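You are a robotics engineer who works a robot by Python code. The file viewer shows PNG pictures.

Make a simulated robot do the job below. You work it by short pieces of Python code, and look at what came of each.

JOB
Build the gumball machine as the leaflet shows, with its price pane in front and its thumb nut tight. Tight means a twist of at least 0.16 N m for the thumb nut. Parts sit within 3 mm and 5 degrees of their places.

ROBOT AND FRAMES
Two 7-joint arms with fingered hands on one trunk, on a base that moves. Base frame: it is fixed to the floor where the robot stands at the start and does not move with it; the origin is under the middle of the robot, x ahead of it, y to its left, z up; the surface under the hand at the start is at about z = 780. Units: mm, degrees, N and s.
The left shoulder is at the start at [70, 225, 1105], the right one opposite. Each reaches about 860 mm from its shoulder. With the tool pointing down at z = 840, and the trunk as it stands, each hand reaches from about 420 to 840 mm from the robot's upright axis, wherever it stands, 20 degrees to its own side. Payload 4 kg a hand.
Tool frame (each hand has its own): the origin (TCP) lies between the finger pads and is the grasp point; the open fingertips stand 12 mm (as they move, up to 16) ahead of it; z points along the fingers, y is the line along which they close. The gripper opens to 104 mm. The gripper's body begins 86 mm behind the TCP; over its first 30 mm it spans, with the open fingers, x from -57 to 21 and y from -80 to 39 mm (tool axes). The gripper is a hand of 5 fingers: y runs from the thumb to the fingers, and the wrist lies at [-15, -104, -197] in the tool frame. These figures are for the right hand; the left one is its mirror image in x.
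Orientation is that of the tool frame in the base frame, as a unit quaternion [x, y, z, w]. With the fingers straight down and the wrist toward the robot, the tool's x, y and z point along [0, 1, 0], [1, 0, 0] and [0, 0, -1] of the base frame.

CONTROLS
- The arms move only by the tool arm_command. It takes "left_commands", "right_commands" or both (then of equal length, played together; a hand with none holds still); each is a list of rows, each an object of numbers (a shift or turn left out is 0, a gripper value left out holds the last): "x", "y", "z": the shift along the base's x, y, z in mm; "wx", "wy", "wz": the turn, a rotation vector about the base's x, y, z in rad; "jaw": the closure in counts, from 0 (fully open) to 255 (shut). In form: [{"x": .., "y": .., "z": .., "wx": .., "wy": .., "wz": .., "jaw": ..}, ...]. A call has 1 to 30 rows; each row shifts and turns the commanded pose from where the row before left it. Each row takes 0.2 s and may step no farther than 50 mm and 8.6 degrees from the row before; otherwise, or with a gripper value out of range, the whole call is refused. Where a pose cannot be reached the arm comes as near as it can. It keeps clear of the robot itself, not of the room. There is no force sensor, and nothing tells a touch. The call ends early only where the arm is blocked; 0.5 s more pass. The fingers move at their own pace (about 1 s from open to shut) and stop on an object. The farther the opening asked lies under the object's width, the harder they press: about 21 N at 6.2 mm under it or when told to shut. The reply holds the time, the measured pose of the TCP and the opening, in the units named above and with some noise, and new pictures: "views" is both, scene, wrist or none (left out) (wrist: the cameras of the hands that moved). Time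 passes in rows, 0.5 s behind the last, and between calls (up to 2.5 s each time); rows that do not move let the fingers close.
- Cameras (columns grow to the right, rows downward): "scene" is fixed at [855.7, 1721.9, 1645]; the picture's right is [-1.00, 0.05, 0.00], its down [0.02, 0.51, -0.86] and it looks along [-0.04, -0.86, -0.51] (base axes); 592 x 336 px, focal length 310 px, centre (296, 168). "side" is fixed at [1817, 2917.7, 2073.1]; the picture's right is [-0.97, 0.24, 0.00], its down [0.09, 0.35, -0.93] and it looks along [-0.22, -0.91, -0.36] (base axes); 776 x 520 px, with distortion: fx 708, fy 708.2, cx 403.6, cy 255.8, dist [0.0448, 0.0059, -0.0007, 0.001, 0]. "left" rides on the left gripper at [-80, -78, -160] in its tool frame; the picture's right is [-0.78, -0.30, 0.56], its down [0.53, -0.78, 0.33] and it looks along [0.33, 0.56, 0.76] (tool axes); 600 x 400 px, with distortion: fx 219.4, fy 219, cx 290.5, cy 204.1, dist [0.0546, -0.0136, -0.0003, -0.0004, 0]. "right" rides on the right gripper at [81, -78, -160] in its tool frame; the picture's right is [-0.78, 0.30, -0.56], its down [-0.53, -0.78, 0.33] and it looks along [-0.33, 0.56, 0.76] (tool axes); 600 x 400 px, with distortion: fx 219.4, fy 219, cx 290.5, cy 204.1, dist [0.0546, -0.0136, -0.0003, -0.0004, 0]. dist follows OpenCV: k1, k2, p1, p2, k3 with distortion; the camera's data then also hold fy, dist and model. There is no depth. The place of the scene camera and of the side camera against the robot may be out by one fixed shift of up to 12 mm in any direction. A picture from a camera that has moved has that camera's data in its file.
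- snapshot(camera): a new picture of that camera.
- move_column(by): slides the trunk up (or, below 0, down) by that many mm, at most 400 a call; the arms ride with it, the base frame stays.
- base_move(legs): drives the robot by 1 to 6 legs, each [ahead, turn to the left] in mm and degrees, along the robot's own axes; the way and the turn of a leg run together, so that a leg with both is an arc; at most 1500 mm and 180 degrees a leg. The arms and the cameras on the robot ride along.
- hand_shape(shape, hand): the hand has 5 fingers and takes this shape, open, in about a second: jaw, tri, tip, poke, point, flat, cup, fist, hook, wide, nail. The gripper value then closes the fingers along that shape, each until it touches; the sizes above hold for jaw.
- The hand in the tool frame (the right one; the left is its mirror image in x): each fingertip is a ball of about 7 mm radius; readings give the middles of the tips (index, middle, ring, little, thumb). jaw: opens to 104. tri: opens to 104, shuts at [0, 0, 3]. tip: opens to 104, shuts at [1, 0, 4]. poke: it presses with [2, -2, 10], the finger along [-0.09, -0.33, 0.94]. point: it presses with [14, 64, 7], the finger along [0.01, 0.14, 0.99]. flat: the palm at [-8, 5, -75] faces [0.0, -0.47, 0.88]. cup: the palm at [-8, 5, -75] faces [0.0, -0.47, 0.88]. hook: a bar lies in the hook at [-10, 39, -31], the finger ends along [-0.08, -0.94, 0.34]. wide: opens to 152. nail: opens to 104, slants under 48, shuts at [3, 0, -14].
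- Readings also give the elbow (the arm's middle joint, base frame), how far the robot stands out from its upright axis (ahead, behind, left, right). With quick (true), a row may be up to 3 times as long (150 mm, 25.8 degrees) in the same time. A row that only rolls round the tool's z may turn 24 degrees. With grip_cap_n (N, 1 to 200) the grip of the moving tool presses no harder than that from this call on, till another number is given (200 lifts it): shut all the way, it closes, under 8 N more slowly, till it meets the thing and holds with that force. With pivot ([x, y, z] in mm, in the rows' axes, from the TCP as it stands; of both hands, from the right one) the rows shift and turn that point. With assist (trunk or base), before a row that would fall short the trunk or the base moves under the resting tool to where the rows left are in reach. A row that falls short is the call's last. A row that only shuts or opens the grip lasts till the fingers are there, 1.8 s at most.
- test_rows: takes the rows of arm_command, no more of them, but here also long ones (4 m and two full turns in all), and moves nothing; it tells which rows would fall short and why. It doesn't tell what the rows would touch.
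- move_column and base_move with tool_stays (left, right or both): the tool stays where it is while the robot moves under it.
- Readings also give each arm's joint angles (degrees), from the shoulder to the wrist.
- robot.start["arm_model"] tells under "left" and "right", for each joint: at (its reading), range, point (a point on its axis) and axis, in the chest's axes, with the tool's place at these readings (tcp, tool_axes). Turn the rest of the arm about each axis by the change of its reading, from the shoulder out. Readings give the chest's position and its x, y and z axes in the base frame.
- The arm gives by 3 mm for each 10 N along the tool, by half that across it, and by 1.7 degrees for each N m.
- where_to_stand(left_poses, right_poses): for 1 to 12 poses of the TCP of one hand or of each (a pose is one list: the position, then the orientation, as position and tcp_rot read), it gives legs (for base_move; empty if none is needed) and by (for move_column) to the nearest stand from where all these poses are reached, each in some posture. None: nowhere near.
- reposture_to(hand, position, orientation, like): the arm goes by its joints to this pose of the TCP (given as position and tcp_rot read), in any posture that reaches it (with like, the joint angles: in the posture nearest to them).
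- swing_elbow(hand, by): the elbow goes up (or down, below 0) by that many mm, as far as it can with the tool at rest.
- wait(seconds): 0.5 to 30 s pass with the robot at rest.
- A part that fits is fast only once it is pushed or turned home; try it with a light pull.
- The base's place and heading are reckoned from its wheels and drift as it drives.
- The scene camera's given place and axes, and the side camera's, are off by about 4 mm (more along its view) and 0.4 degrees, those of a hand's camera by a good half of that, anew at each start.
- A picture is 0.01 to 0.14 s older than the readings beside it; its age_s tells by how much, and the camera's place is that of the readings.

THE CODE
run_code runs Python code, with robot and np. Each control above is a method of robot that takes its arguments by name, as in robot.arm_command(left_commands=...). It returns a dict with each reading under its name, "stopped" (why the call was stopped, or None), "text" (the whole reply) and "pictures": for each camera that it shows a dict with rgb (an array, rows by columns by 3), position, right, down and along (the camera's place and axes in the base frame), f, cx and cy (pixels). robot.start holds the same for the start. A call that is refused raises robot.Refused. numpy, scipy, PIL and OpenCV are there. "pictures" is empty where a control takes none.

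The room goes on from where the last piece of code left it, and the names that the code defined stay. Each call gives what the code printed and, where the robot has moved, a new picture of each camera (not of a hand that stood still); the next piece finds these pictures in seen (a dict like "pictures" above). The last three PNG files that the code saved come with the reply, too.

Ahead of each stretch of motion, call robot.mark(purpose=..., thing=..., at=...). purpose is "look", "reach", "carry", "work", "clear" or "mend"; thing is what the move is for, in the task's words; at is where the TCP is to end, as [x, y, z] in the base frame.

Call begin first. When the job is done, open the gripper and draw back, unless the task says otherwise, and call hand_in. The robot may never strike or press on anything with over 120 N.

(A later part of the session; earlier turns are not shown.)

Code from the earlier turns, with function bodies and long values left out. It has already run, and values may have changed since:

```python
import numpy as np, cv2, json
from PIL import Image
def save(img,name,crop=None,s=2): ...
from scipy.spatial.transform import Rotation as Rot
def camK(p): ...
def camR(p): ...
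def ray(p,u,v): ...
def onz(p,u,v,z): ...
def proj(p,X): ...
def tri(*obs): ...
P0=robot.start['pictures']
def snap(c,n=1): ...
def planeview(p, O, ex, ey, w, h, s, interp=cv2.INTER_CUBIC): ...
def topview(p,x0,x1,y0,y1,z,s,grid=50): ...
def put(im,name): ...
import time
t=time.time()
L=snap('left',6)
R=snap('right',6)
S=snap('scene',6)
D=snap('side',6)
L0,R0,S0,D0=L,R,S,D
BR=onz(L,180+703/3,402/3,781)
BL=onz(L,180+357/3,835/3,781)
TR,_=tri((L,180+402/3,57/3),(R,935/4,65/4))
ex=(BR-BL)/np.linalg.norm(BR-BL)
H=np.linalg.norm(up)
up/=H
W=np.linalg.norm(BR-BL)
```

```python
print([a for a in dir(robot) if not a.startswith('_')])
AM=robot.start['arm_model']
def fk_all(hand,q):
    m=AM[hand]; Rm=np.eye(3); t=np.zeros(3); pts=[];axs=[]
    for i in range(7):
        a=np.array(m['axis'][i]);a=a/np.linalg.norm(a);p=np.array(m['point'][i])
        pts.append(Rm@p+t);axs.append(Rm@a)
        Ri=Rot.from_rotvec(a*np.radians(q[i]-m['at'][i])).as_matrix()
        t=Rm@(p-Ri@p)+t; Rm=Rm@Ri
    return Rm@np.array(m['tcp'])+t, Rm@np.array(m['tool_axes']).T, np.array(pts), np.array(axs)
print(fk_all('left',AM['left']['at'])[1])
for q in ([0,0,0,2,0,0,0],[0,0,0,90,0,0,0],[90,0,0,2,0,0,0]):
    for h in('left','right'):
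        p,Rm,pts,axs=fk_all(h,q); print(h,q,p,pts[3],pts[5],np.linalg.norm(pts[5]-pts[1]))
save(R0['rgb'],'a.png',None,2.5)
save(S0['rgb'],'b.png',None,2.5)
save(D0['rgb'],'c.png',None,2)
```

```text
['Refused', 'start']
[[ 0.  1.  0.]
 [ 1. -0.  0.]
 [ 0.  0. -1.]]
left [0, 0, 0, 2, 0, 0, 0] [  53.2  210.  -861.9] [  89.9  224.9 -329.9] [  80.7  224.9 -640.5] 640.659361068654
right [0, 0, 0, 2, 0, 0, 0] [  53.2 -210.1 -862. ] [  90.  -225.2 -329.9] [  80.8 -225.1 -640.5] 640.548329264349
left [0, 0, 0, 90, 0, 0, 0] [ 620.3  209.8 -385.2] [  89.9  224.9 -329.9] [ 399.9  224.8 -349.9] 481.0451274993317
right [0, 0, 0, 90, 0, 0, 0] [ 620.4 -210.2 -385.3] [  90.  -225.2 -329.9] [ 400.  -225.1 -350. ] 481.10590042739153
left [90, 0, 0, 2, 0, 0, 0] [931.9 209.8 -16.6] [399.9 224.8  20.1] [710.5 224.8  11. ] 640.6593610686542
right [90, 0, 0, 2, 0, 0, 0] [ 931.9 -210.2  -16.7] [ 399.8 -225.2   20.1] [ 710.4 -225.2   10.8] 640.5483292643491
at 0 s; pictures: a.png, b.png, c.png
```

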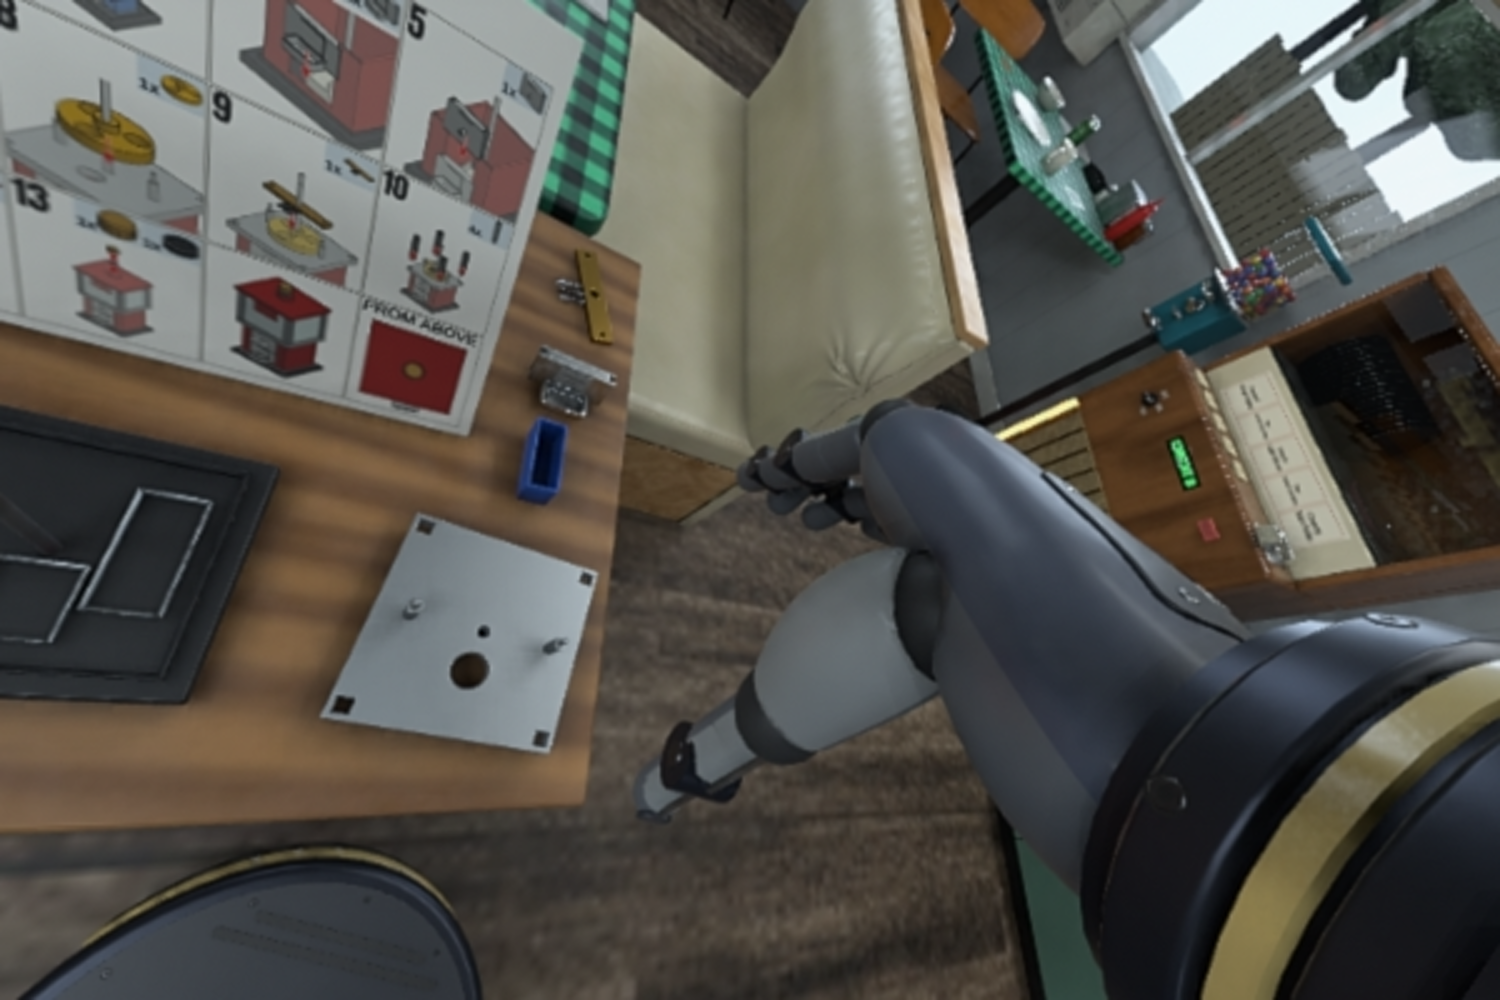

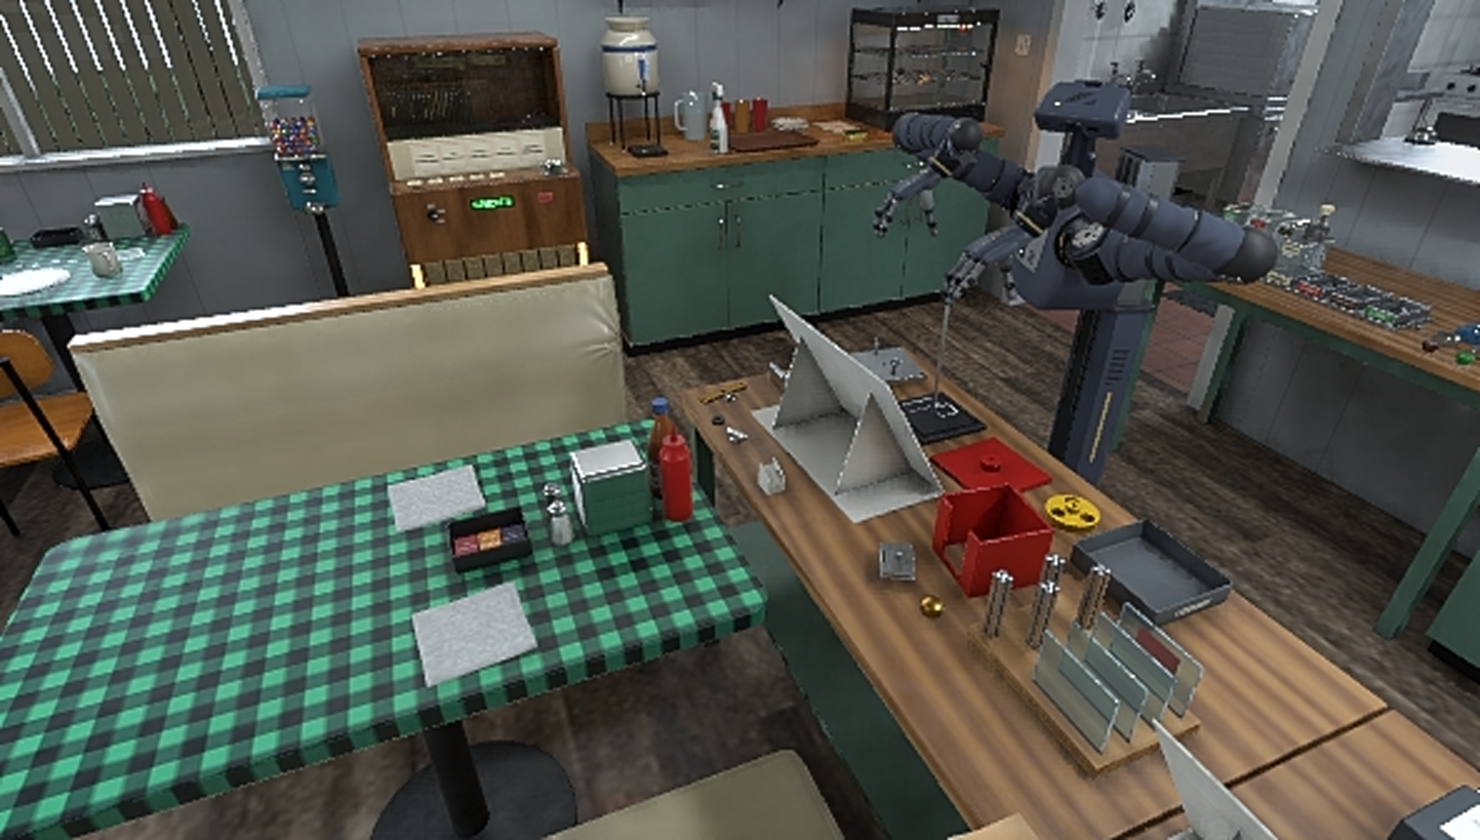

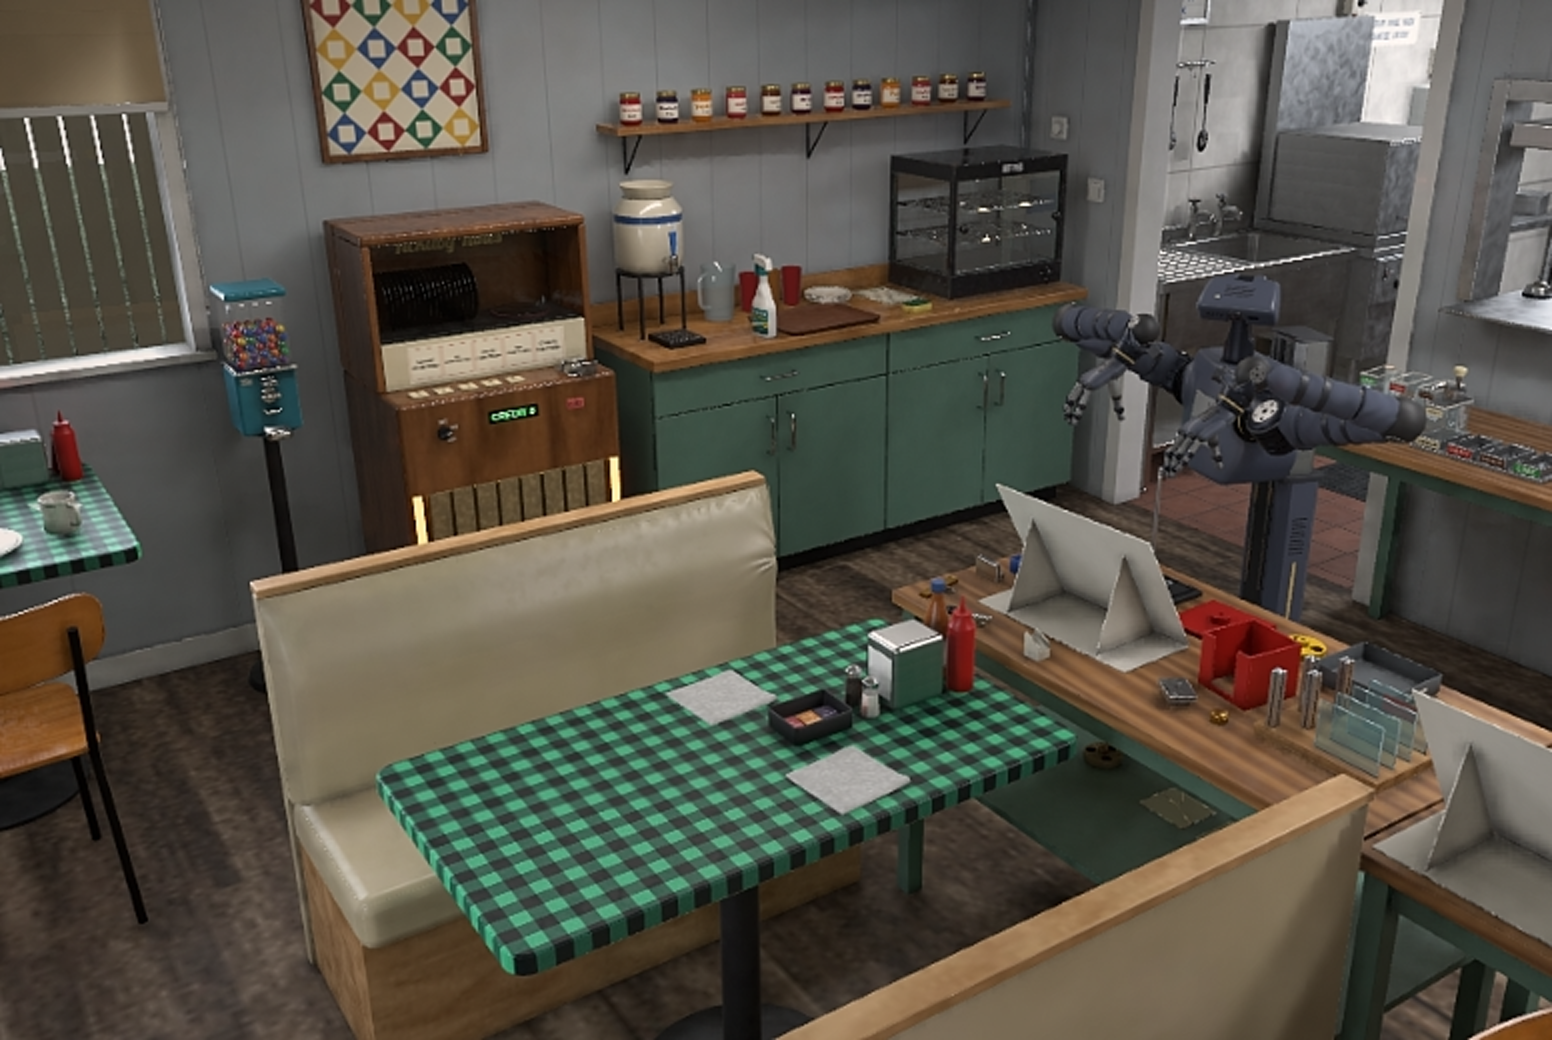

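```python
from scipy.optimize import least_squares
def adj(p,d):
    q=dict(p); Rm=Rot.from_rotvec(np.radians(d[3:6])).as_matrix()
    q['position']=np.array(p['position'])+d[:3]
    for k in('right','down','along'): q[k]=Rm@np.array(p[k])
    return q
def up(u,v,x0,y0,s): return (x0+(u+.5)/s-.5,y0+(v+.5)/s-.5)
l=lambda u,v:up(u,v,180,0,3); r=lambda u,v:up(u,v,0,0,4); s_=lambda u,v:up(u,v,260,100,4); d_=lambda u,v:up(u,v,430,220,4)
obs={'TR':dict(L=l(402,56),R=r(936,65),S=s_(192,71),D=d_(273,88)),
'BL':dict(L=l(357,836),S=s_(470,388),D=d_(657,411)),
'BR':dict(L=l(704,402),R=r(749,698)),
'farR':dict(L=l(530,177),R=r(1026,423),S=s_(48,226),D=d_(65,300)),
'pNR':dict(L=l(957,713),R=r(299,1123),S=s_(481,230)),
'pFR':dict(L=l(683,563),R=r(445,748)),
'pNL':dict(L=l(739,926),S=s_(538,280),D=d_(682,303)),
'lidNR':dict(L=l(676,959),S=s_(552,299),D=d_(708,320)),
'lidNL':dict(L=l(508,1165),S=s_(643,366)),
'lidFR':dict(L=l(474,775),S=s_(449,334)),
'rod':dict(L=l(580,538),S=s_(474,82),D=d_(601,57)),
'dNL':dict(L=l(1083,610),R=r(514,1146),S=s_(441,199)),
'dFL':dict(L=l(803,459),R=r(670,821)),
'dFR':dict(L=l(1031,264),R=r(956,915)),
'dNR':dict(R=r(881,1203),S=s_(403,156)),
'TL':dict(S=s_(379,214),D=d_(582,209)),
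'footL':dict(S=s_(332,435),D=d_(533,463)),
'footR':dict(S=s_(163,259),D=d_(240,322)),
'cap':dict(S=s_(451,571),D=d_(718,553)),
'chute':dict(S=s_(195,368),D=d_(354,415)),
'mech':dict(S=s_(396,494),D=d_(636,494)),
'brush':dict(R=r(950,470),S=s_(118,226)),
}
cams=dict(L=L0,R=R0,S=S0,D=D0);cn=list(cams);names=list(obs)
X0=np.array([tri(*[(cams[c],*uv) for c,uv in obs[n].items()])[0] for n in names])
def res(x):
    cs={c:adj(cams[c],x[6*i:6*i+6]) for i,c in enumerate(cn)};X=x[24:].reshape(-1,3);o=[]
    for j,n in enumerate(names):
        for c,uv in obs[n].items(): o+=list((proj(cs[c],X[j])[0]-uv)/0.5)
    for i,c in enumerate(cn):
        o+=list(x[6*i:6*i+3]/(1.5 if c in'LR' else 8))+list(x[6*i+3:6*i+6]/(0.15 if c in'LR' else 0.3))
    zs=[X[names.index(n),2] for n in('BL','BR','farR','footL','footR')]
    o+=list((np.array(zs)-np.mean(zs))/1.)
    return np.array(o)
sol=least_squares(res,np.r_[np.zeros(24),X0.ravel()],loss='soft_l1')
np.set_printoptions(precision=2)
print(sol.x[:24].reshape(4,6),np.abs(sol.fun).max())
np.set_printoptions(precision=1)
th=np.radians(20);RB=Rot.from_euler('z',20,degrees=True).as_matrix()
for n,X in zip(names,sol.x[24:].reshape(-1,3)): print(n,X,RB.T@X)
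CS={c:adj(cams[c],sol.x[6*i:6*i+6]) for i,c in enumerate(cn)}
for n,(u,v,z) in dict(lid=(545,335,20),wheel=(677,417,14),hb=(513,555,0),hb2=(451,472,0),ht=(644,447,130),rackA=(510,625,15),rackB=(712,830,15),rackC=(878,760,15),crank=(138,297,8),nut=(110,272,5),benchFL=(1182,733,0)).items():
    print(n,RB.T@onz(CS['S'],*s_(u,v),777+z))
```

```text
[[  1.37  -0.97   0.42  -0.06  -0.06  -0.13]
 [ -1.95   0.79  -0.1    0.03   0.02   0.15]
 [  6.75   1.47 -12.87   0.09  -0.35   0.36]
 [ -0.08   1.91  -1.99   0.13  -0.21  -0.04]] 7.09142575750252
TR [ 749.5  262.8 1045.9] [ 794.1   -9.4 1045.9]
BL [450.1 590.4 784.7] [624.9 400.9 784.7]
BR [611.8 205.1 784.2] [645.  -16.5 784.2]
farR [946.2 173.6 783.8] [ 948.5 -160.5  783.8]
pNR [360.  230.  791.2] [417.   93.  791.2]
pFR [505.4 284.  796.9] [572.1  94.  796.9]
pNL [306.7 377.4 796.5] [417.2 249.7 796.5]
lidNR [302.1 416.8 793. ] [426.5 288.3 793. ]
lidNL [239.8 561.1 789.4] [417.3 445.2 789.4]
lidFR [447.7 480.7 787.4] [585.1 298.6 787.4]
rod [ 409.3  332.  1065.4] [ 498.1  172.  1065.4]
dNL [376.9 165.8 806.8] [410.9  26.9 806.8]
dFL [522.2 195.8 803.8] [557.6   5.4 803.8]
dFR [553.8  51.2 803.4] [ 537.9 -141.3  803.4]
dNR [408.   20.  806.2] [ 390.2 -120.7  806.2]
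TL [ 593.8  661.9 1051.4] [ 784.4  418.9 1051.4]
footL [621.9 664.1 784.3] [811.6 411.3 784.3]
footR [783.7 281.2 784.4] [832.6  -3.8 784.4]
cap [549.  886.2 796.5] [819.  645.  796.5]
chute [763.7 554.8 800.9] [907.4 260.1 800.9]
mech [583.2 795.  813.2] [820.  547.6 813.2]
brush [844.4 194.7 790.7] [ 860.1 -105.9  790.7]
lid [489.4 356.6 797. ]
wheel [451.9 537.9 791. ]
hb [737.8 634.3 777. ]
hb2 [722.4 507.1 777. ]
ht [642.4 669.9 907. ]
rackA [805.8 718.1 792. ]
rackB [790.2 944.4 792. ]
rackC [623.5 946.8 792. ]
crank [901.2  69.2 785. ]
nut [910.3  -7.9 782. ]
benchFL [ 357.7 1016.5  777. ]
at 0 s; pictures: none, as the robot has not moved
```

```python
def crop(p,c,w,h,s,grid=10,gamma=1.0,pts=None,segs=None):
    # c centre pixel; labelled with source pixel coordinates
    x0=int(round(c[0]-w/2));y0=int(round(c[1]-h/2))
    M=np.array([[s,0,-x0*s+(s-1)/2],[0,s,-y0*s+(s-1)/2]],float)
    im=cv2.warpAffine(np.ascontiguousarray(p['rgb']),M,(int(w*s),int(h*s)),flags=cv2.INTER_LANCZOS4)
    if gamma!=1: im=(255*(im/255.)**gamma).astype(np.uint8)
    f=lambda uv:(np.array(uv)@M[:,:2].T+M[:,2])
    if grid:
        for u in range(-(-x0//grid)*grid,x0+w,grid):
            a=int(round(f((u,0))[0]));cv2.line(im,(a,0),(a,6),(0,255,255),1);cv2.putText(im,str(u),(a-12,18),0,0.38,(0,255,255),1)
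            for v in range(-(-y0//grid)*grid,y0+h,grid):
                b=int(round(f((u,v))[1])); cv2.circle(im,(a,b),1,(0,255,255),-1)
        for v in range(-(-y0//grid)*grid,y0+h,grid):
            b=int(round(f((0,v))[1]));cv2.line(im,(0,b),(6,b),(0,255,255),1);cv2.putText(im,str(v),(8,b+4),0,0.38,(0,255,255),1)
    if pts is not None:
        for q in proj(p,pts):
            if np.abs(q).max()<3000: cv2.drawMarker(im,tuple(int(round(t)) for t in f(q)),(255,0,255),cv2.MARKER_TILTED_CROSS,7,1)
    if segs is not None:
        for sg in segs:
            sg=np.array(sg,float)
            if len(sg)==2: sg=np.linspace(sg[0],sg[1],8)
            if ((sg-p['position'])@p['along']).min()<10: continue
            q=proj(p,sg)
            if np.abs(q).max()<3000: cv2.polylines(im,[np.round(f(q)*16).astype(np.int32)],False,(0,255,0),1,cv2.LINE_AA,4)
    return im
put(np.hstack([crop(L0,(425,95),90,90,9,gamma=.8),crop(R0,(222,160),80,90,9,gamma=.7)]),'a.png')
put(crop(L0,(428,245),160,140,8,gamma=.6),'b.png')
t=robot.test_rows(right_commands=[dict(x=190,y=60,z=-200)])
print(t)
print(RB.T@onz(R0,680/2.5,521/2.5,0), RB.T@onz(R0,975/2.5,345/2.5,1000))
for z in(150,250,350):print(z,RB.T@onz(CS['D'],*d_(232,720),z),RB.T@onz(CS['D'],*d_(485,632),z))
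print(RB.T@onz(CS['D'],*d_(100,905),0))
```

```text
{'stopped': None, 'text': 'every row is in reach\nright fingertips at the last pose, as now bent (base frame): [[683.0, 140.0, 903.0], [684.0, 123.0, 902.0], [684.0, 106.0, 906.0], [682.0, 91.0, 925.0], [566.0, 134.0, 904.0]]', 'every row is in reach': '', 'right fingertips at the last pose, as now bent (base frame)': [[683.0, 140.0, 903.0], [684.0, 123.0, 902.0], [684.0, 106.0, 906.0], [682.0, 91.0, 925.0], [566.0, 134.0, 904.0]], 'pictures': {}}
[ 991.  -659.7    0. ] [ 827.3 -493.7 1000. ]
150 [ 683.4 -153.6  150. ] [ 274.9 -130.6  150. ]
250 [788.7 -35.2 250. ] [401.5 -13.3 250. ]
350 [894.   83.3 350. ] [528.  103.9 350. ]
[ 918.5 -110.4    0. ]
at 0 s; pictures: scene, side, a.png, b.png
```

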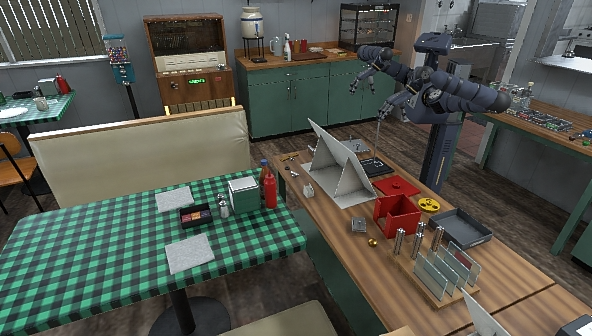

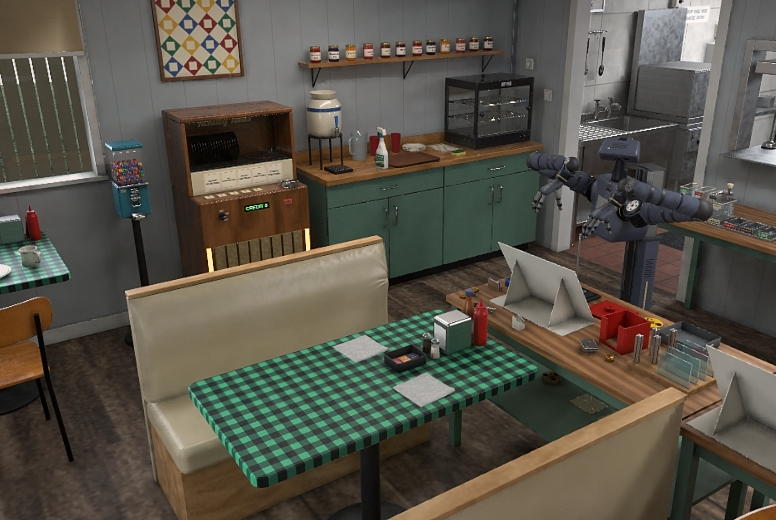

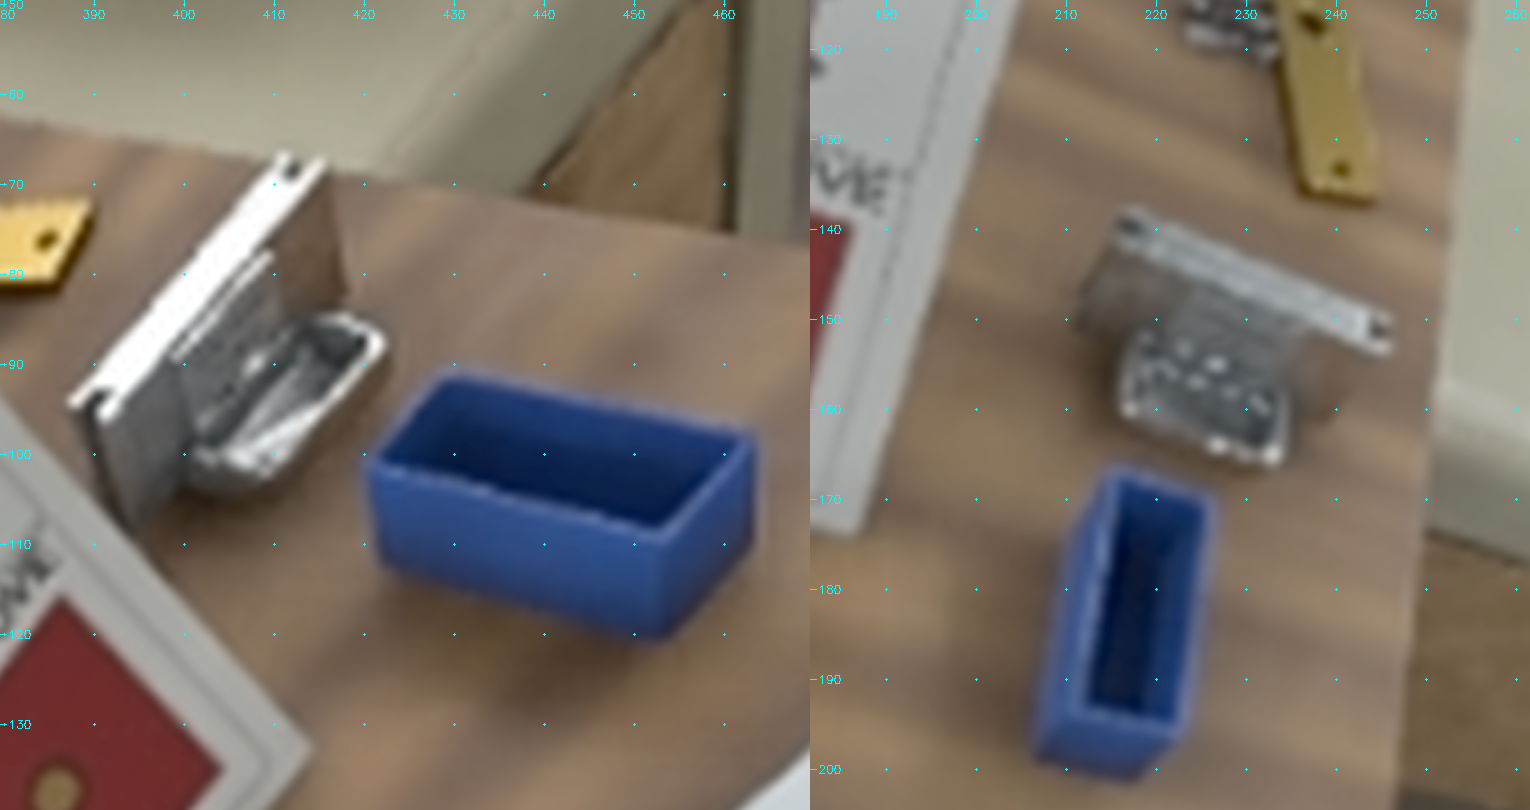

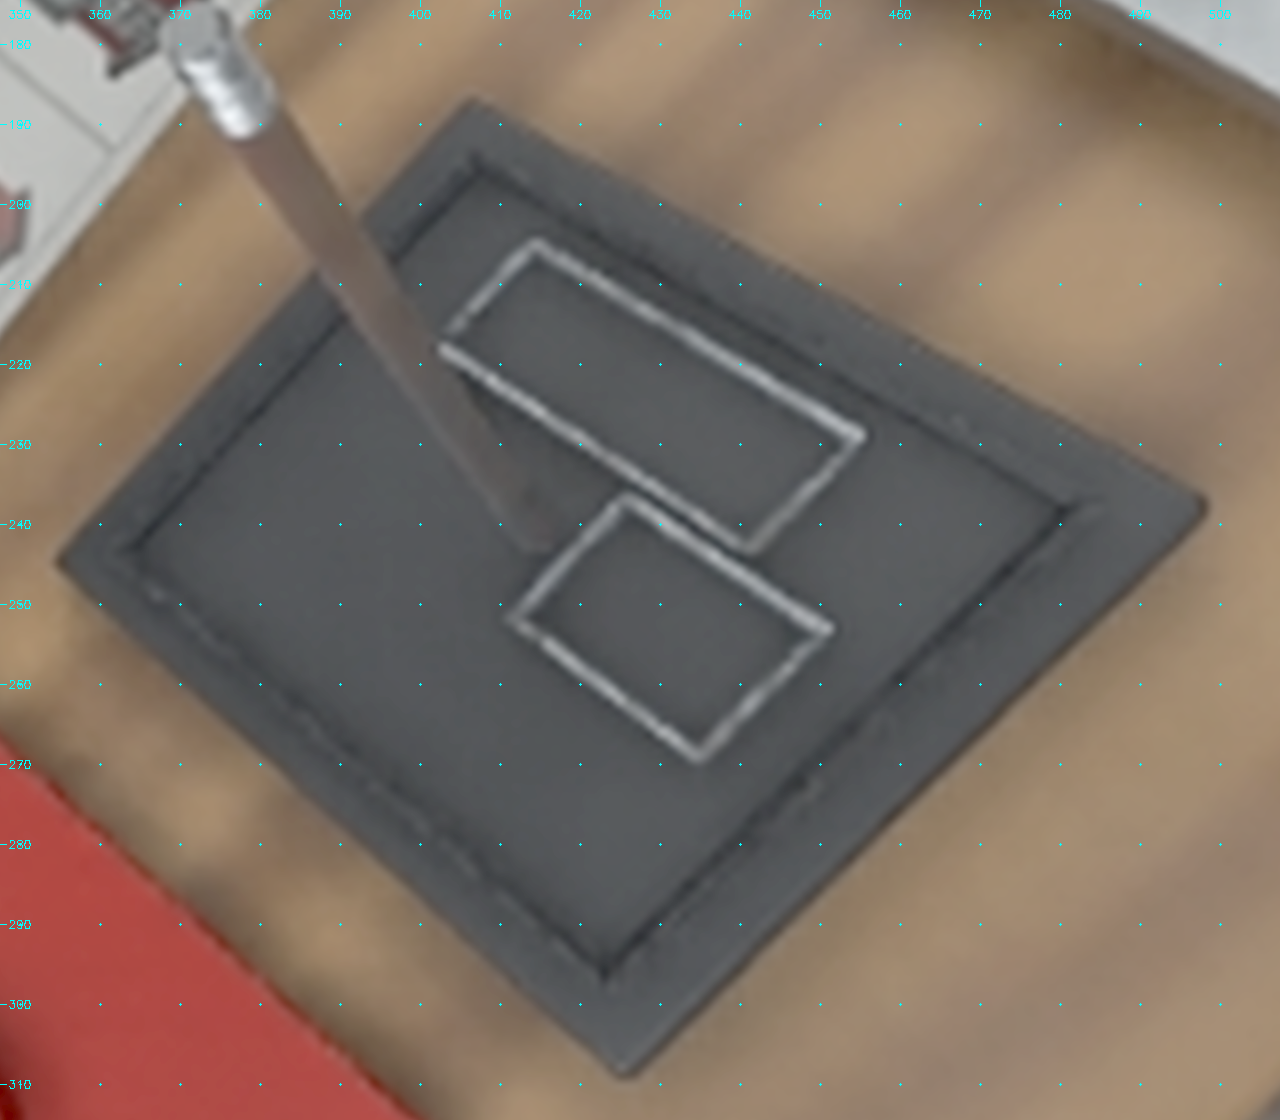

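```python
def T4(Rm=np.eye(3),t=(0,0,0)):
    T=np.eye(4);T[:3,:3]=Rm;T[:3,3]=t;return T
def Rz(a):return Rot.from_euler('z',a,degrees=True).as_matrix()
def Ry(a):return Rot.from_euler('y',a,degrees=True).as_matrix()
def Rx(a):return Rot.from_euler('x',a,degrees=True).as_matrix()
inv=np.linalg.inv
def ap(T,X): X=np.array(X,float); return X@T[:3,:3].T+T[:3,3]
G=dict(TOW=T4(Rz(20)),stand=0)   # bench frame W -> base frame
DOWN=np.array([[0,1,0],[1,0,0],[0,0,-1.]])
def camT(p):
    U,_,Vt=np.linalg.svd(camR(p).T); return T4(U@Vt,p['position'])
def withT(p,T):
    q=dict(p);q['position']=T[:3,3].copy();q['right'],q['down'],q['along']=T[:3,0].copy(),T[:3,1].copy(),T[:3,2].copy();return q
def rawpose(r,h): return T4(Rot.from_quat(r[h+'_tcp_rot']).as_matrix(),r[h+'_position'])
MOUNT={h:inv(rawpose(robot.start,h))@camT(P0[h]) for h in('left','right')}
print(MOUNT)
Lw=withT(CS['L'],inv(G['TOW'])@camT(CS['L']));Rw=withT(CS['R'],inv(G['TOW'])@camT(CS['R']))
for a,b in [((420,101.3),(215.2,166.3)),((428.7,90.3),(226.7,169.5)),((463.7,97.3),(223.3,195.8)),((453.3,108.8),(210.5,193.7)),((452.5,121),(206.5,198.7)),
  ((387,94.5),(216.5,137)),((416,67.5),(246,154)),((422.5,87.5),(234,166)),((408,103),(216,160.5))]:
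    print(tri((Lw,*a),(Rw,*b)))
for uv in [(414.5,204.5),(455,229),(441,243.5),(402.5,218),(425.5,236.5),(451,253),(434.8,269.3),(411.5,252),(407,194.5),(481,238.5),(423,296),(364,243)]:
    print(onz(Lw,*uv,794))
```

```text
{'left': array([[  -0.8,    0.5,    0.3,  -80.5],
       [  -0.3,   -0.8,    0.6,  -78.6],
       [   0.6,    0.3,    0.8, -158. ],
       [   0. ,    0. ,    0. ,    1. ]]), 'right': array([[  -0.8,   -0.5,   -0.3,   80.3],
       [   0.3,   -0.8,    0.6,  -77.4],
       [  -0.6,    0.3,    0.8, -158.9],
       [   0. ,    0. ,    0. ,    1. ]])}
(array([665.5, -64.9, 819.8]), [0.0, 0.0])
(array([666.4, -90.8, 820.5]), [0.0, 0.0])
(array([599.4, -92.4, 819.5]), [0.1, 0.1])
(array([597. , -65.1, 821.7]), [1.3, 1.3])
(array([600.2, -66.6, 781.8]), [0.5, 0.5])
(array([737. , -54.7, 829.5]), [0.3, 0.3])
(array([ 726.1, -131. ,  824.1]), [0.6, 0.6])
(array([ 702.6, -115.4,  789.8]), [0.0, 0.0])
(array([699.7, -69.6, 794.9]), [1.9, 1.9])
[539.9 115.4 794. ]
[464.7 116.4 794. ]
[464.4 149.5 794. ]
[539.2 149.3 794. ]
[488.6 154.2 794. ]
[445.1 153.5 794. ]
[445.1 191.  794. ]
[487.7 191.3 794. ]
[563.4 106.  794. ]
[430.9 108.6 794. ]
[431.2 238.1 794. ]
[561.8 235.3 794. ]
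at 0 s; pictures: none, as the robot has not moved
```

```python
LEAF=dict(BL=np.array([624.9,400.9,784.5]),BR=np.array([645,-16.5,784.5]),TR=np.array([798,-9.4,1043]))
def leaf_frame():
    ex=LEAF['BR']-LEAF['BL'];W=np.linalg.norm(ex);ex/=W;u=LEAF['TR']-LEAF['BR'];u=u-ex*(u@ex);H=np.linalg.norm(u);return LEAF['BL'],ex,u/H,W,H
def leafpt(a,b):
    O,ex,u,W,H=leaf_frame();return O+np.multiply.outer(a,ex)+np.multiply.outer(b,u)
def pose(p,yaw=0,pitch=0,roll=0):
    # yaw about z; pitch>0 tips fingers forward (toward finger side); roll about the pinch line (>0: fingers point to tool +x)
    return T4(Rz(yaw)@Rx(roll)@Ry(-pitch)@DOWN,p)
def vcam(h,T): return withT(P0[h],T@MOUNT[h])
maskL=np.zeros((400,600),np.uint8)
cv2.fillPoly(maskL,[np.array([(0,255),(30,255),(95,235),(170,200),(200,170),(235,160),(292,182),(292,205),(278,255),(302,288),(335,313),(332,338),(290,328),(215,295),(190,348),(150,400),(0,400)])],1)
cells=np.array([[a,b] for a in(10,50,90,130,170) for b in(10,50,90,135,180,220,265)],float)
Xc=leafpt(cells[:,0],cells[:,1]);O,ex,u_,W,H=leaf_frame();nl=np.cross(ex,u_);print(nl)
best=[]
for x in range(480,680,25):
 for y in range(380,620,25):
  for z in range(960,1120,30):
   for yaw in(-40,-25,-10,5,20):
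    for pit in(-10,5,20):
      T=pose([x,y,z],yaw,pit);c=vcam('left',T)
      tips=ap(T,[[0,66,10],[50,66,0],[0,-66,10]])
      if ((tips-O)@nl).min()<50 and tips[:,1].min()<470: continue
      if ((Xc-c['position'])@c['along']).min()<50: continue
      q=proj(c,Xc)
      if q.min()<4 or q[:,0].max()>595 or q[:,1].max()>395 or maskL[q[:,1].astype(int),q[:,0].astype(int)].any(): continue
      ja=proj(c,Xc+ex)-q;jb=proj(c,Xc+u_)-q
      sv=np.linalg.svd(np.stack([ja,jb],2),compute_uv=False)[:,1]
      best.append((round(sv.mean(),2),round(sv.min(),2),x,y,z,yaw,pit))
best.sort(reverse=True);print(*best[:25],sep='\n')
```

```text
[-0.9 -0.   0.5]
(np.float64(0.92), np.float64(0.59), 630, 405, 990, 20, 20)
(np.float64(0.88), np.float64(0.58), 605, 405, 990, 20, 20)
(np.float64(0.85), np.float64(0.67), 605, 405, 960, 5, 20)
(np.float64(0.85), np.float64(0.66), 630, 405, 990, 5, 20)
(np.float64(0.85), np.float64(0.55), 630, 405, 1020, 20, 20)
(np.float64(0.85), np.float64(0.54), 630, 380, 990, 20, 20)
(np.float64(0.83), np.float64(0.81), 655, 505, 960, -25, 20)
(np.float64(0.83), np.float64(0.66), 605, 430, 990, 5, 20)
(np.float64(0.83), np.float64(0.65), 630, 430, 1020, 5, 20)
(np.float64(0.83), np.float64(0.57), 580, 405, 990, 20, 20)
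(np.float64(0.82), np.float64(0.75), 630, 505, 1020, -10, 20)
(np.float64(0.82), np.float64(0.75), 605, 455, 960, -10, 20)
(np.float64(0.82), np.float64(0.65), 605, 455, 1020, 5, 20)
(np.float64(0.81), np.float64(0.54), 605, 405, 1020, 20, 20)
(np.float64(0.81), np.float64(0.54), 605, 380, 990, 20, 20)
(np.float64(0.8), np.float64(0.74), 630, 480, 1020, -10, 20)
(np.float64(0.8), np.float64(0.73), 605, 430, 960, -10, 20)
(np.float64(0.8), np.float64(0.45), 630, 430, 1020, 20, 5)
(np.float64(0.79), np.float64(0.77), 655, 505, 990, -25, 20)
(np.float64(0.79), np.float64(0.76), 655, 530, 990, -25, 20)
(np.float64(0.79), np.float64(0.73), 655, 455, 1050, -10, 20)
(np.float64(0.79), np.float64(0.72), 605, 480, 990, -10, 20)
(np.float64(0.79), np.float64(0.64), 580, 405, 960, 5, 20)
(np.float64(0.79), np.float64(0.63), 605, 405, 990, 5, 20)
(np.float64(0.79), np.float64(0.62), 655, 405, 1050, 5, 20)
at 0 s; pictures: none, as the robot has not moved
```

```python
from scipy.spatial.transform import Slerp
from scipy.ndimage import uniform_filter1d
ST=dict(last=robot.start); JAW=dict(left=0,right=0); LOG=[]; VIEWS=[]
def cur(h): return inv(G['TOW'])@rawpose(ST['last'],h)
def jawfor(w,full=104.): return int(np.clip(round(255*(1-w/full)),0,255))
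def rv(Ra,Rb): return Rot.from_matrix(Rb@Ra.T).as_rotvec()
def plan(h,wps,T0=None,smooth=3):
    # wps: list of (T, mm per row, jaw or None[, deg per row])
    T0=cur(h) if T0 is None else T0
    ts=[0.];Ts=[T0];js=[JAW[h]]
    for w in wps:
        T,v,j=w[:3]; wv=w[3] if len(w)>3 else 7.5
        d=np.linalg.norm(T[:3,3]-Ts[-1][:3,3]);a=np.degrees(np.linalg.norm(rv(Ts[-1][:3,:3],T[:3,:3])))
        ts.append(ts[-1]+max(d/v,a/wv,0.5));Ts.append(T);js.append(js[-1] if j is None else j)
    return dict(h=h,ts=np.array(ts),Ts=Ts,js=js,smooth=smooth)
def sample(pl,n=None):
    sm=pl['smooth'];ts=pl['ts']
    if n is None: n=int(np.ceil(ts[-1]+sm-1))
    ts=ts*(n-(sm-1))/ts[-1]; k=10
    tt=np.clip(np.arange(n*k+1)/k-(sm-1)/2,0,ts[-1])
    P=np.stack([np.interp(tt,ts,[T[i,3] for T in pl['Ts']]) for i in range(3)]+[np.interp(tt,ts,pl['js'])],1)
    Q=Slerp(ts,Rot.from_matrix([T[:3,:3] for T in pl['Ts']]))(tt).as_quat()
    for i in range(1,len(Q)):
        if Q[i]@Q[i-1]<0:Q[i]*=-1
    if sm>1:
        P=uniform_filter1d(P,(sm-1)*k+1,axis=0,mode='nearest');Q=uniform_filter1d(Q,(sm-1)*k+1,axis=0,mode='nearest')
    return [T4(Rot.from_quat(q).as_matrix(),p[:3]) for p,q in zip(P[::k],Q[::k])],P[::k,3]
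def torows(Ts,js):
    Ro=G['TOW'][:3,:3];rows=[]
    for a,b,j in zip(Ts[:-1],Ts[1:],js[1:]):
        d=Ro@(b[:3,3]-a[:3,3]);w=Ro@rv(a[:3,:3],b[:3,:3])
        rows.append(dict(x=float(d[0]),y=float(d[1]),z=float(d[2]),wx=float(w[0]),wy=float(w[1]),wz=float(w[2]),jaw=int(round(j))))
    return rows
def ang(T):
    M=T[:3,:3]@DOWN.T; y,r,p=Rot.from_matrix(M).as_euler('ZXY',degrees=True); return np.array([y,-p,r])
def show(h):
    r=ST['last'];T=cur(h)
    print(h,'W',T[:3,3],'ypr',ang(T),'w',r[h+'_gripper_width'],'q',r[h+'_joint angles'],'elbow',ap(inv(G['TOW']),r[h+'_elbow']))
def note(r):
    ST['last']={**ST['last'],**r};LOG.append({k:v for k,v in r.items() if k!='pictures'})
    if r.get('stopped'): print('STOPPED:',r['stopped'],'|',r['text'][:600])
    return r
def rowsfor(left=None,right=None,smooth=3):
    pls={h:plan(h,w,smooth=smooth) for h,w in(('left',left),('right',right)) if w}
    n=max(int(np.ceil(p['ts'][-1]+smooth-1)) for p in pls.values())
    return {h:torows(*sample(p,n)) for h,p in pls.items()},n
def test(left=None,right=None):
    kw={}
    for h,w in(('left',left),('right',right)):
        if w:
            p=plan(h,w);print(h,robot.test_rows(**{h+'_commands':torows(p['Ts'],p['js'])})['text'].split('fingertips at the last')[0])
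def go(left=None,right=None,smooth=3,hold=0,quiet=False,**kw):
    rows,n=rowsfor(left,right,smooth)
    for h in rows: rows[h]+=[dict(jaw=rows[h][-1]['jaw'])]*hold
    n+=hold;k=int(np.ceil(n/30));m=int(np.ceil(n/k))
    for i in range(0,n,m):
        r=note(robot.arm_command(**{h+'_commands':rows[h][i:i+m] for h in rows},**kw))
        for h in rows: JAW[h]=rows[h][i:i+m][-1]['jaw']
        if r['stopped']: break
    if not quiet:
        for h,w in(('left',left),('right',right)):
            if w:
                show(h);T=cur(h);print('   err',T[:3,3]-w[-1][0][:3,3],np.degrees(rv(w[-1][0][:3,:3],T[:3,:3])),'rows',n)
    return r
def grip(h,j,**kw):
    r=note(robot.arm_command(**{h+'_commands':[dict(jaw=int(j))]},**kw));JAW[h]=int(j);show(h);print('   tips',r[h+'_fingertips']);return r
def mark(purpose,thing,p):
    p=np.array(p,float);p=p[:3,3] if p.shape==(4,4) else p
    robot.mark(purpose=purpose,thing=thing,at=[round(float(v),1) for v in ap(G['TOW'],p)])
def shape(h,s):
    r=note(robot.hand_shape(shape=s,hand=h));JAW[h]=0;print(h,s,r[h+'_gripper_width'],r[h+'_fingertips']);return r
CAL=dict(left=np.eye(4),right=np.eye(4))   # correction in the camera frame
def look(c,n=4,tag=''):
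    p=snap(c,n);v=dict(raw=p,cam=c,stand=G['stand'],tag=tag,id=len(VIEWS))
    if c in CAL: v['tcp']=rawpose(ST['last'],c);v['tips']=np.array(ST['last'][c+'_fingertips'])
    VIEWS.append(v);print('view',v['id'],c,tag);return V(v['id'])
STANDS={0:G['TOW']}
def V(i):
    v=VIEWS[i];T=inv(STANDS[v['stand']])@camT(v['raw'])
    if v['cam'] in CAL:T=T@CAL[v['cam']]
    q=withT(v['raw'],T@v.get('fix',np.eye(4)));q['id']=i;return q
for c,p in(('left',L0),('right',R0)):
    VIEWS.append(dict(raw=p,cam=c,stand=0,tag='start',id=len(VIEWS),tcp=rawpose(robot.start,c),tips=np.array(robot.start[c+'_fingertips'])))
show('left');show('right')
wl=[(pose([605,470,1010],-12,20),35,None)];wr=[(pose([632,-78,900],0),35,None)]
test(wl,wr)
```

```text
left W [ 497.   263.1 1097.7] ypr [-20.  -0.   0.] w 103.8 q [46.7, 113.3, -19.5, 122.0, 105.6, -70.8, 23.3] elbow [ 171.4  503.3 1201.9]
right W [ 433.9  -78.5 1106.1] ypr [-20.  -0.   0.] w 103.7 q [115.8, 6.9, -78.4, 102.1, -99.0, 102.2, -86.8] elbow [ 258.4 -352.2 1251.7]
left every row is in reach
left 
right every row is in reach
right
at 0 s; pictures: scene, side
```

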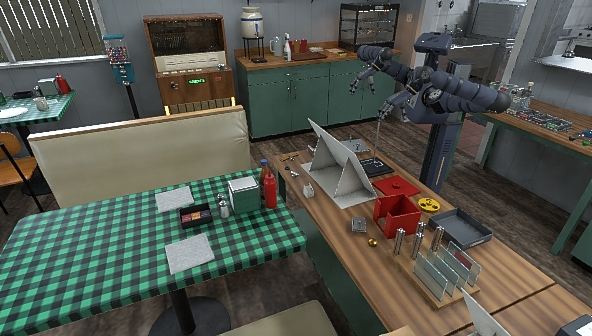

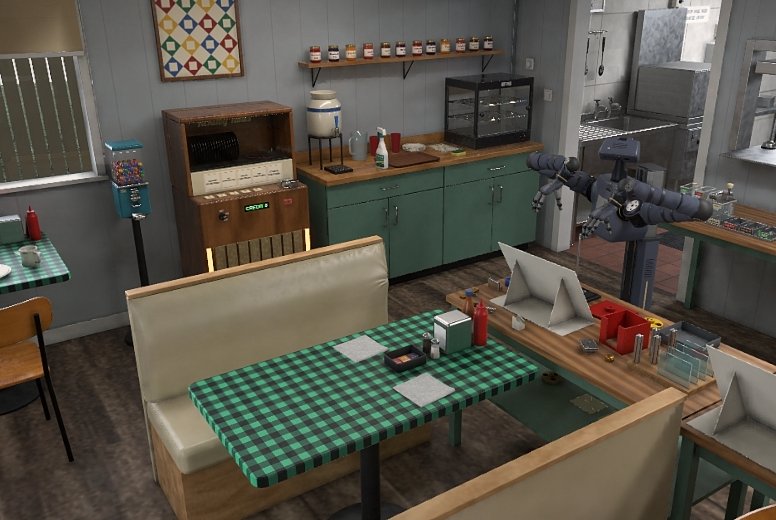

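```python
mark('reach','coin box',[632,-78,900])
shape('right','tri')
go(left=[(pose([555,375,1055],-16,10),35,None)],right=[(pose([545,-78,1000],-9),35,jawfor(95))])
a=look('left',6,'mid');b=look('right',6,'mid')
go(left=[(pose([605,470,1010],-12,20),35,None)],right=[(pose([632,-78,890],0),35,jawfor(88))])
c=look('left',8,'leaf');d=look('right',6,'over box')
print(ST['last']['text'])
O,ex,u_,W,H=leaf_frame()
put(planeview(c,O+u_*(H+5)-ex*5,ex,-u_,W*0.62,H+10,5),'a.png')
save(b['rgb'],'b.png',None,2);save(d['rgb'],'c.png',None,2)
```

```text
right tri 102.4 [[8.1, 56.9, 2.8], [-8.4, 59.1, 3.9], [-24.4, -8.3, -51.0], [-37.2, -9.2, -54.8], [0.3, -59.2, 1.8]]
left W [ 554.2  374.2 1053.1] ypr [-15.8   9.9  -0. ] w 103.9 q [61.3, 118.7, -50.8, 111.7, 104.8, -50.4, 3.8] elbow [ 129.5  509.4 1186. ]
   err [-0.8 -0.8 -1.9] [-0.   0.1  0.2] rows 7
right W [ 545.1  -76.5 1001.2] ypr [-9.1  0.1 -0.1] w 94.8 q [106.6, 3.9, -92.9, 88.5, -109.4, 79.1, -103.1] elbow [ 284.9 -349.6 1201. ]
   err [0.1 1.5 1.2] [-0.1 -0.1 -0.1] rows 7
view 2 left mid
view 3 right mid
left W [ 604.   472.5 1012. ] ypr [-12.3  20.2   0. ] w 103.9 q [70.8, 116.0, -70.7, 96.9, 113.0, -35.1, -17.4] elbow [ 137.9  514.9 1152.9]
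   err [-1.   2.5  2. ] [-0.  -0.2 -0.3] rows 7
right W [631.8 -79.5 888. ] ypr [ 0.3 -0.  -0.2] w 87.4 q [91.4, -2.6, -96.0, 66.6, -117.2, 62.3, -122.2] elbow [ 310.  -313.8 1109.8]
   err [-0.2 -1.5 -2. ] [-0.2  0.   0.3] rows 7
view 4 left leaf
view 5 right over box
time_s: 4.7
left_position: [406.0, 650.6, 1012.0]
left_tcp_rot: [0.648, 0.742, 0.132, 0.115]
left_gripper_width: 103.9
left_shape: jaw
left_fingertips: [[-6.3, 58.0, 3.0], [11.1, 60.0, 3.9], [27.4, 60.6, -0.2], [43.4, 57.1, -19.6], [-0.3, -58.8, 1.3]]
left_joint angles: [70.8, 116.0, -70.7, 96.9, 113.0, -35.1, -17.4]
left_elbow: [-46.5, 531.0, 1152.9]
right_position: [620.9, 141.4, 888.0]
right_tcp_rot: [0.572, 0.821, -0.001, 0.001]
right_gripper_width: 87.4
right_shape: tri
right_fingertips: [[8.2, 50.4, 3.8], [-8.1, 51.3, 4.1], [-24.3, -6.8, -55.3], [-37.3, -7.8, -62.3], [0.0, -51.6, 2.8]]
right_joint angles: [91.4, -2.6, -96.0, 66.6, -117.2, 62.3, -122.2]
right_elbow: [398.6, -188.9, 1109.8]
left joints allow a turn about the tool's z of: [110.0, -10.0]
right joints allow a turn about the tool's z of: [50.0, -30.0]
trunk travel left (down, up): [-600.0, 340.0]
robot x, y, heading: [0.0, 3.1, 0.1]
stands out: [697.0, 270.0, 711.0, 308.0]
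chest position: [-0.5, -0.3, 1105.1]
chest axes: [[1.0, 0.0, 0.0002], [0.0, 1.0, -0.0004], [-0.0002, 0.0004, 1.0]]
at 5 s; pictures: scene, right, left, side, a.png, b.png, c.png
```

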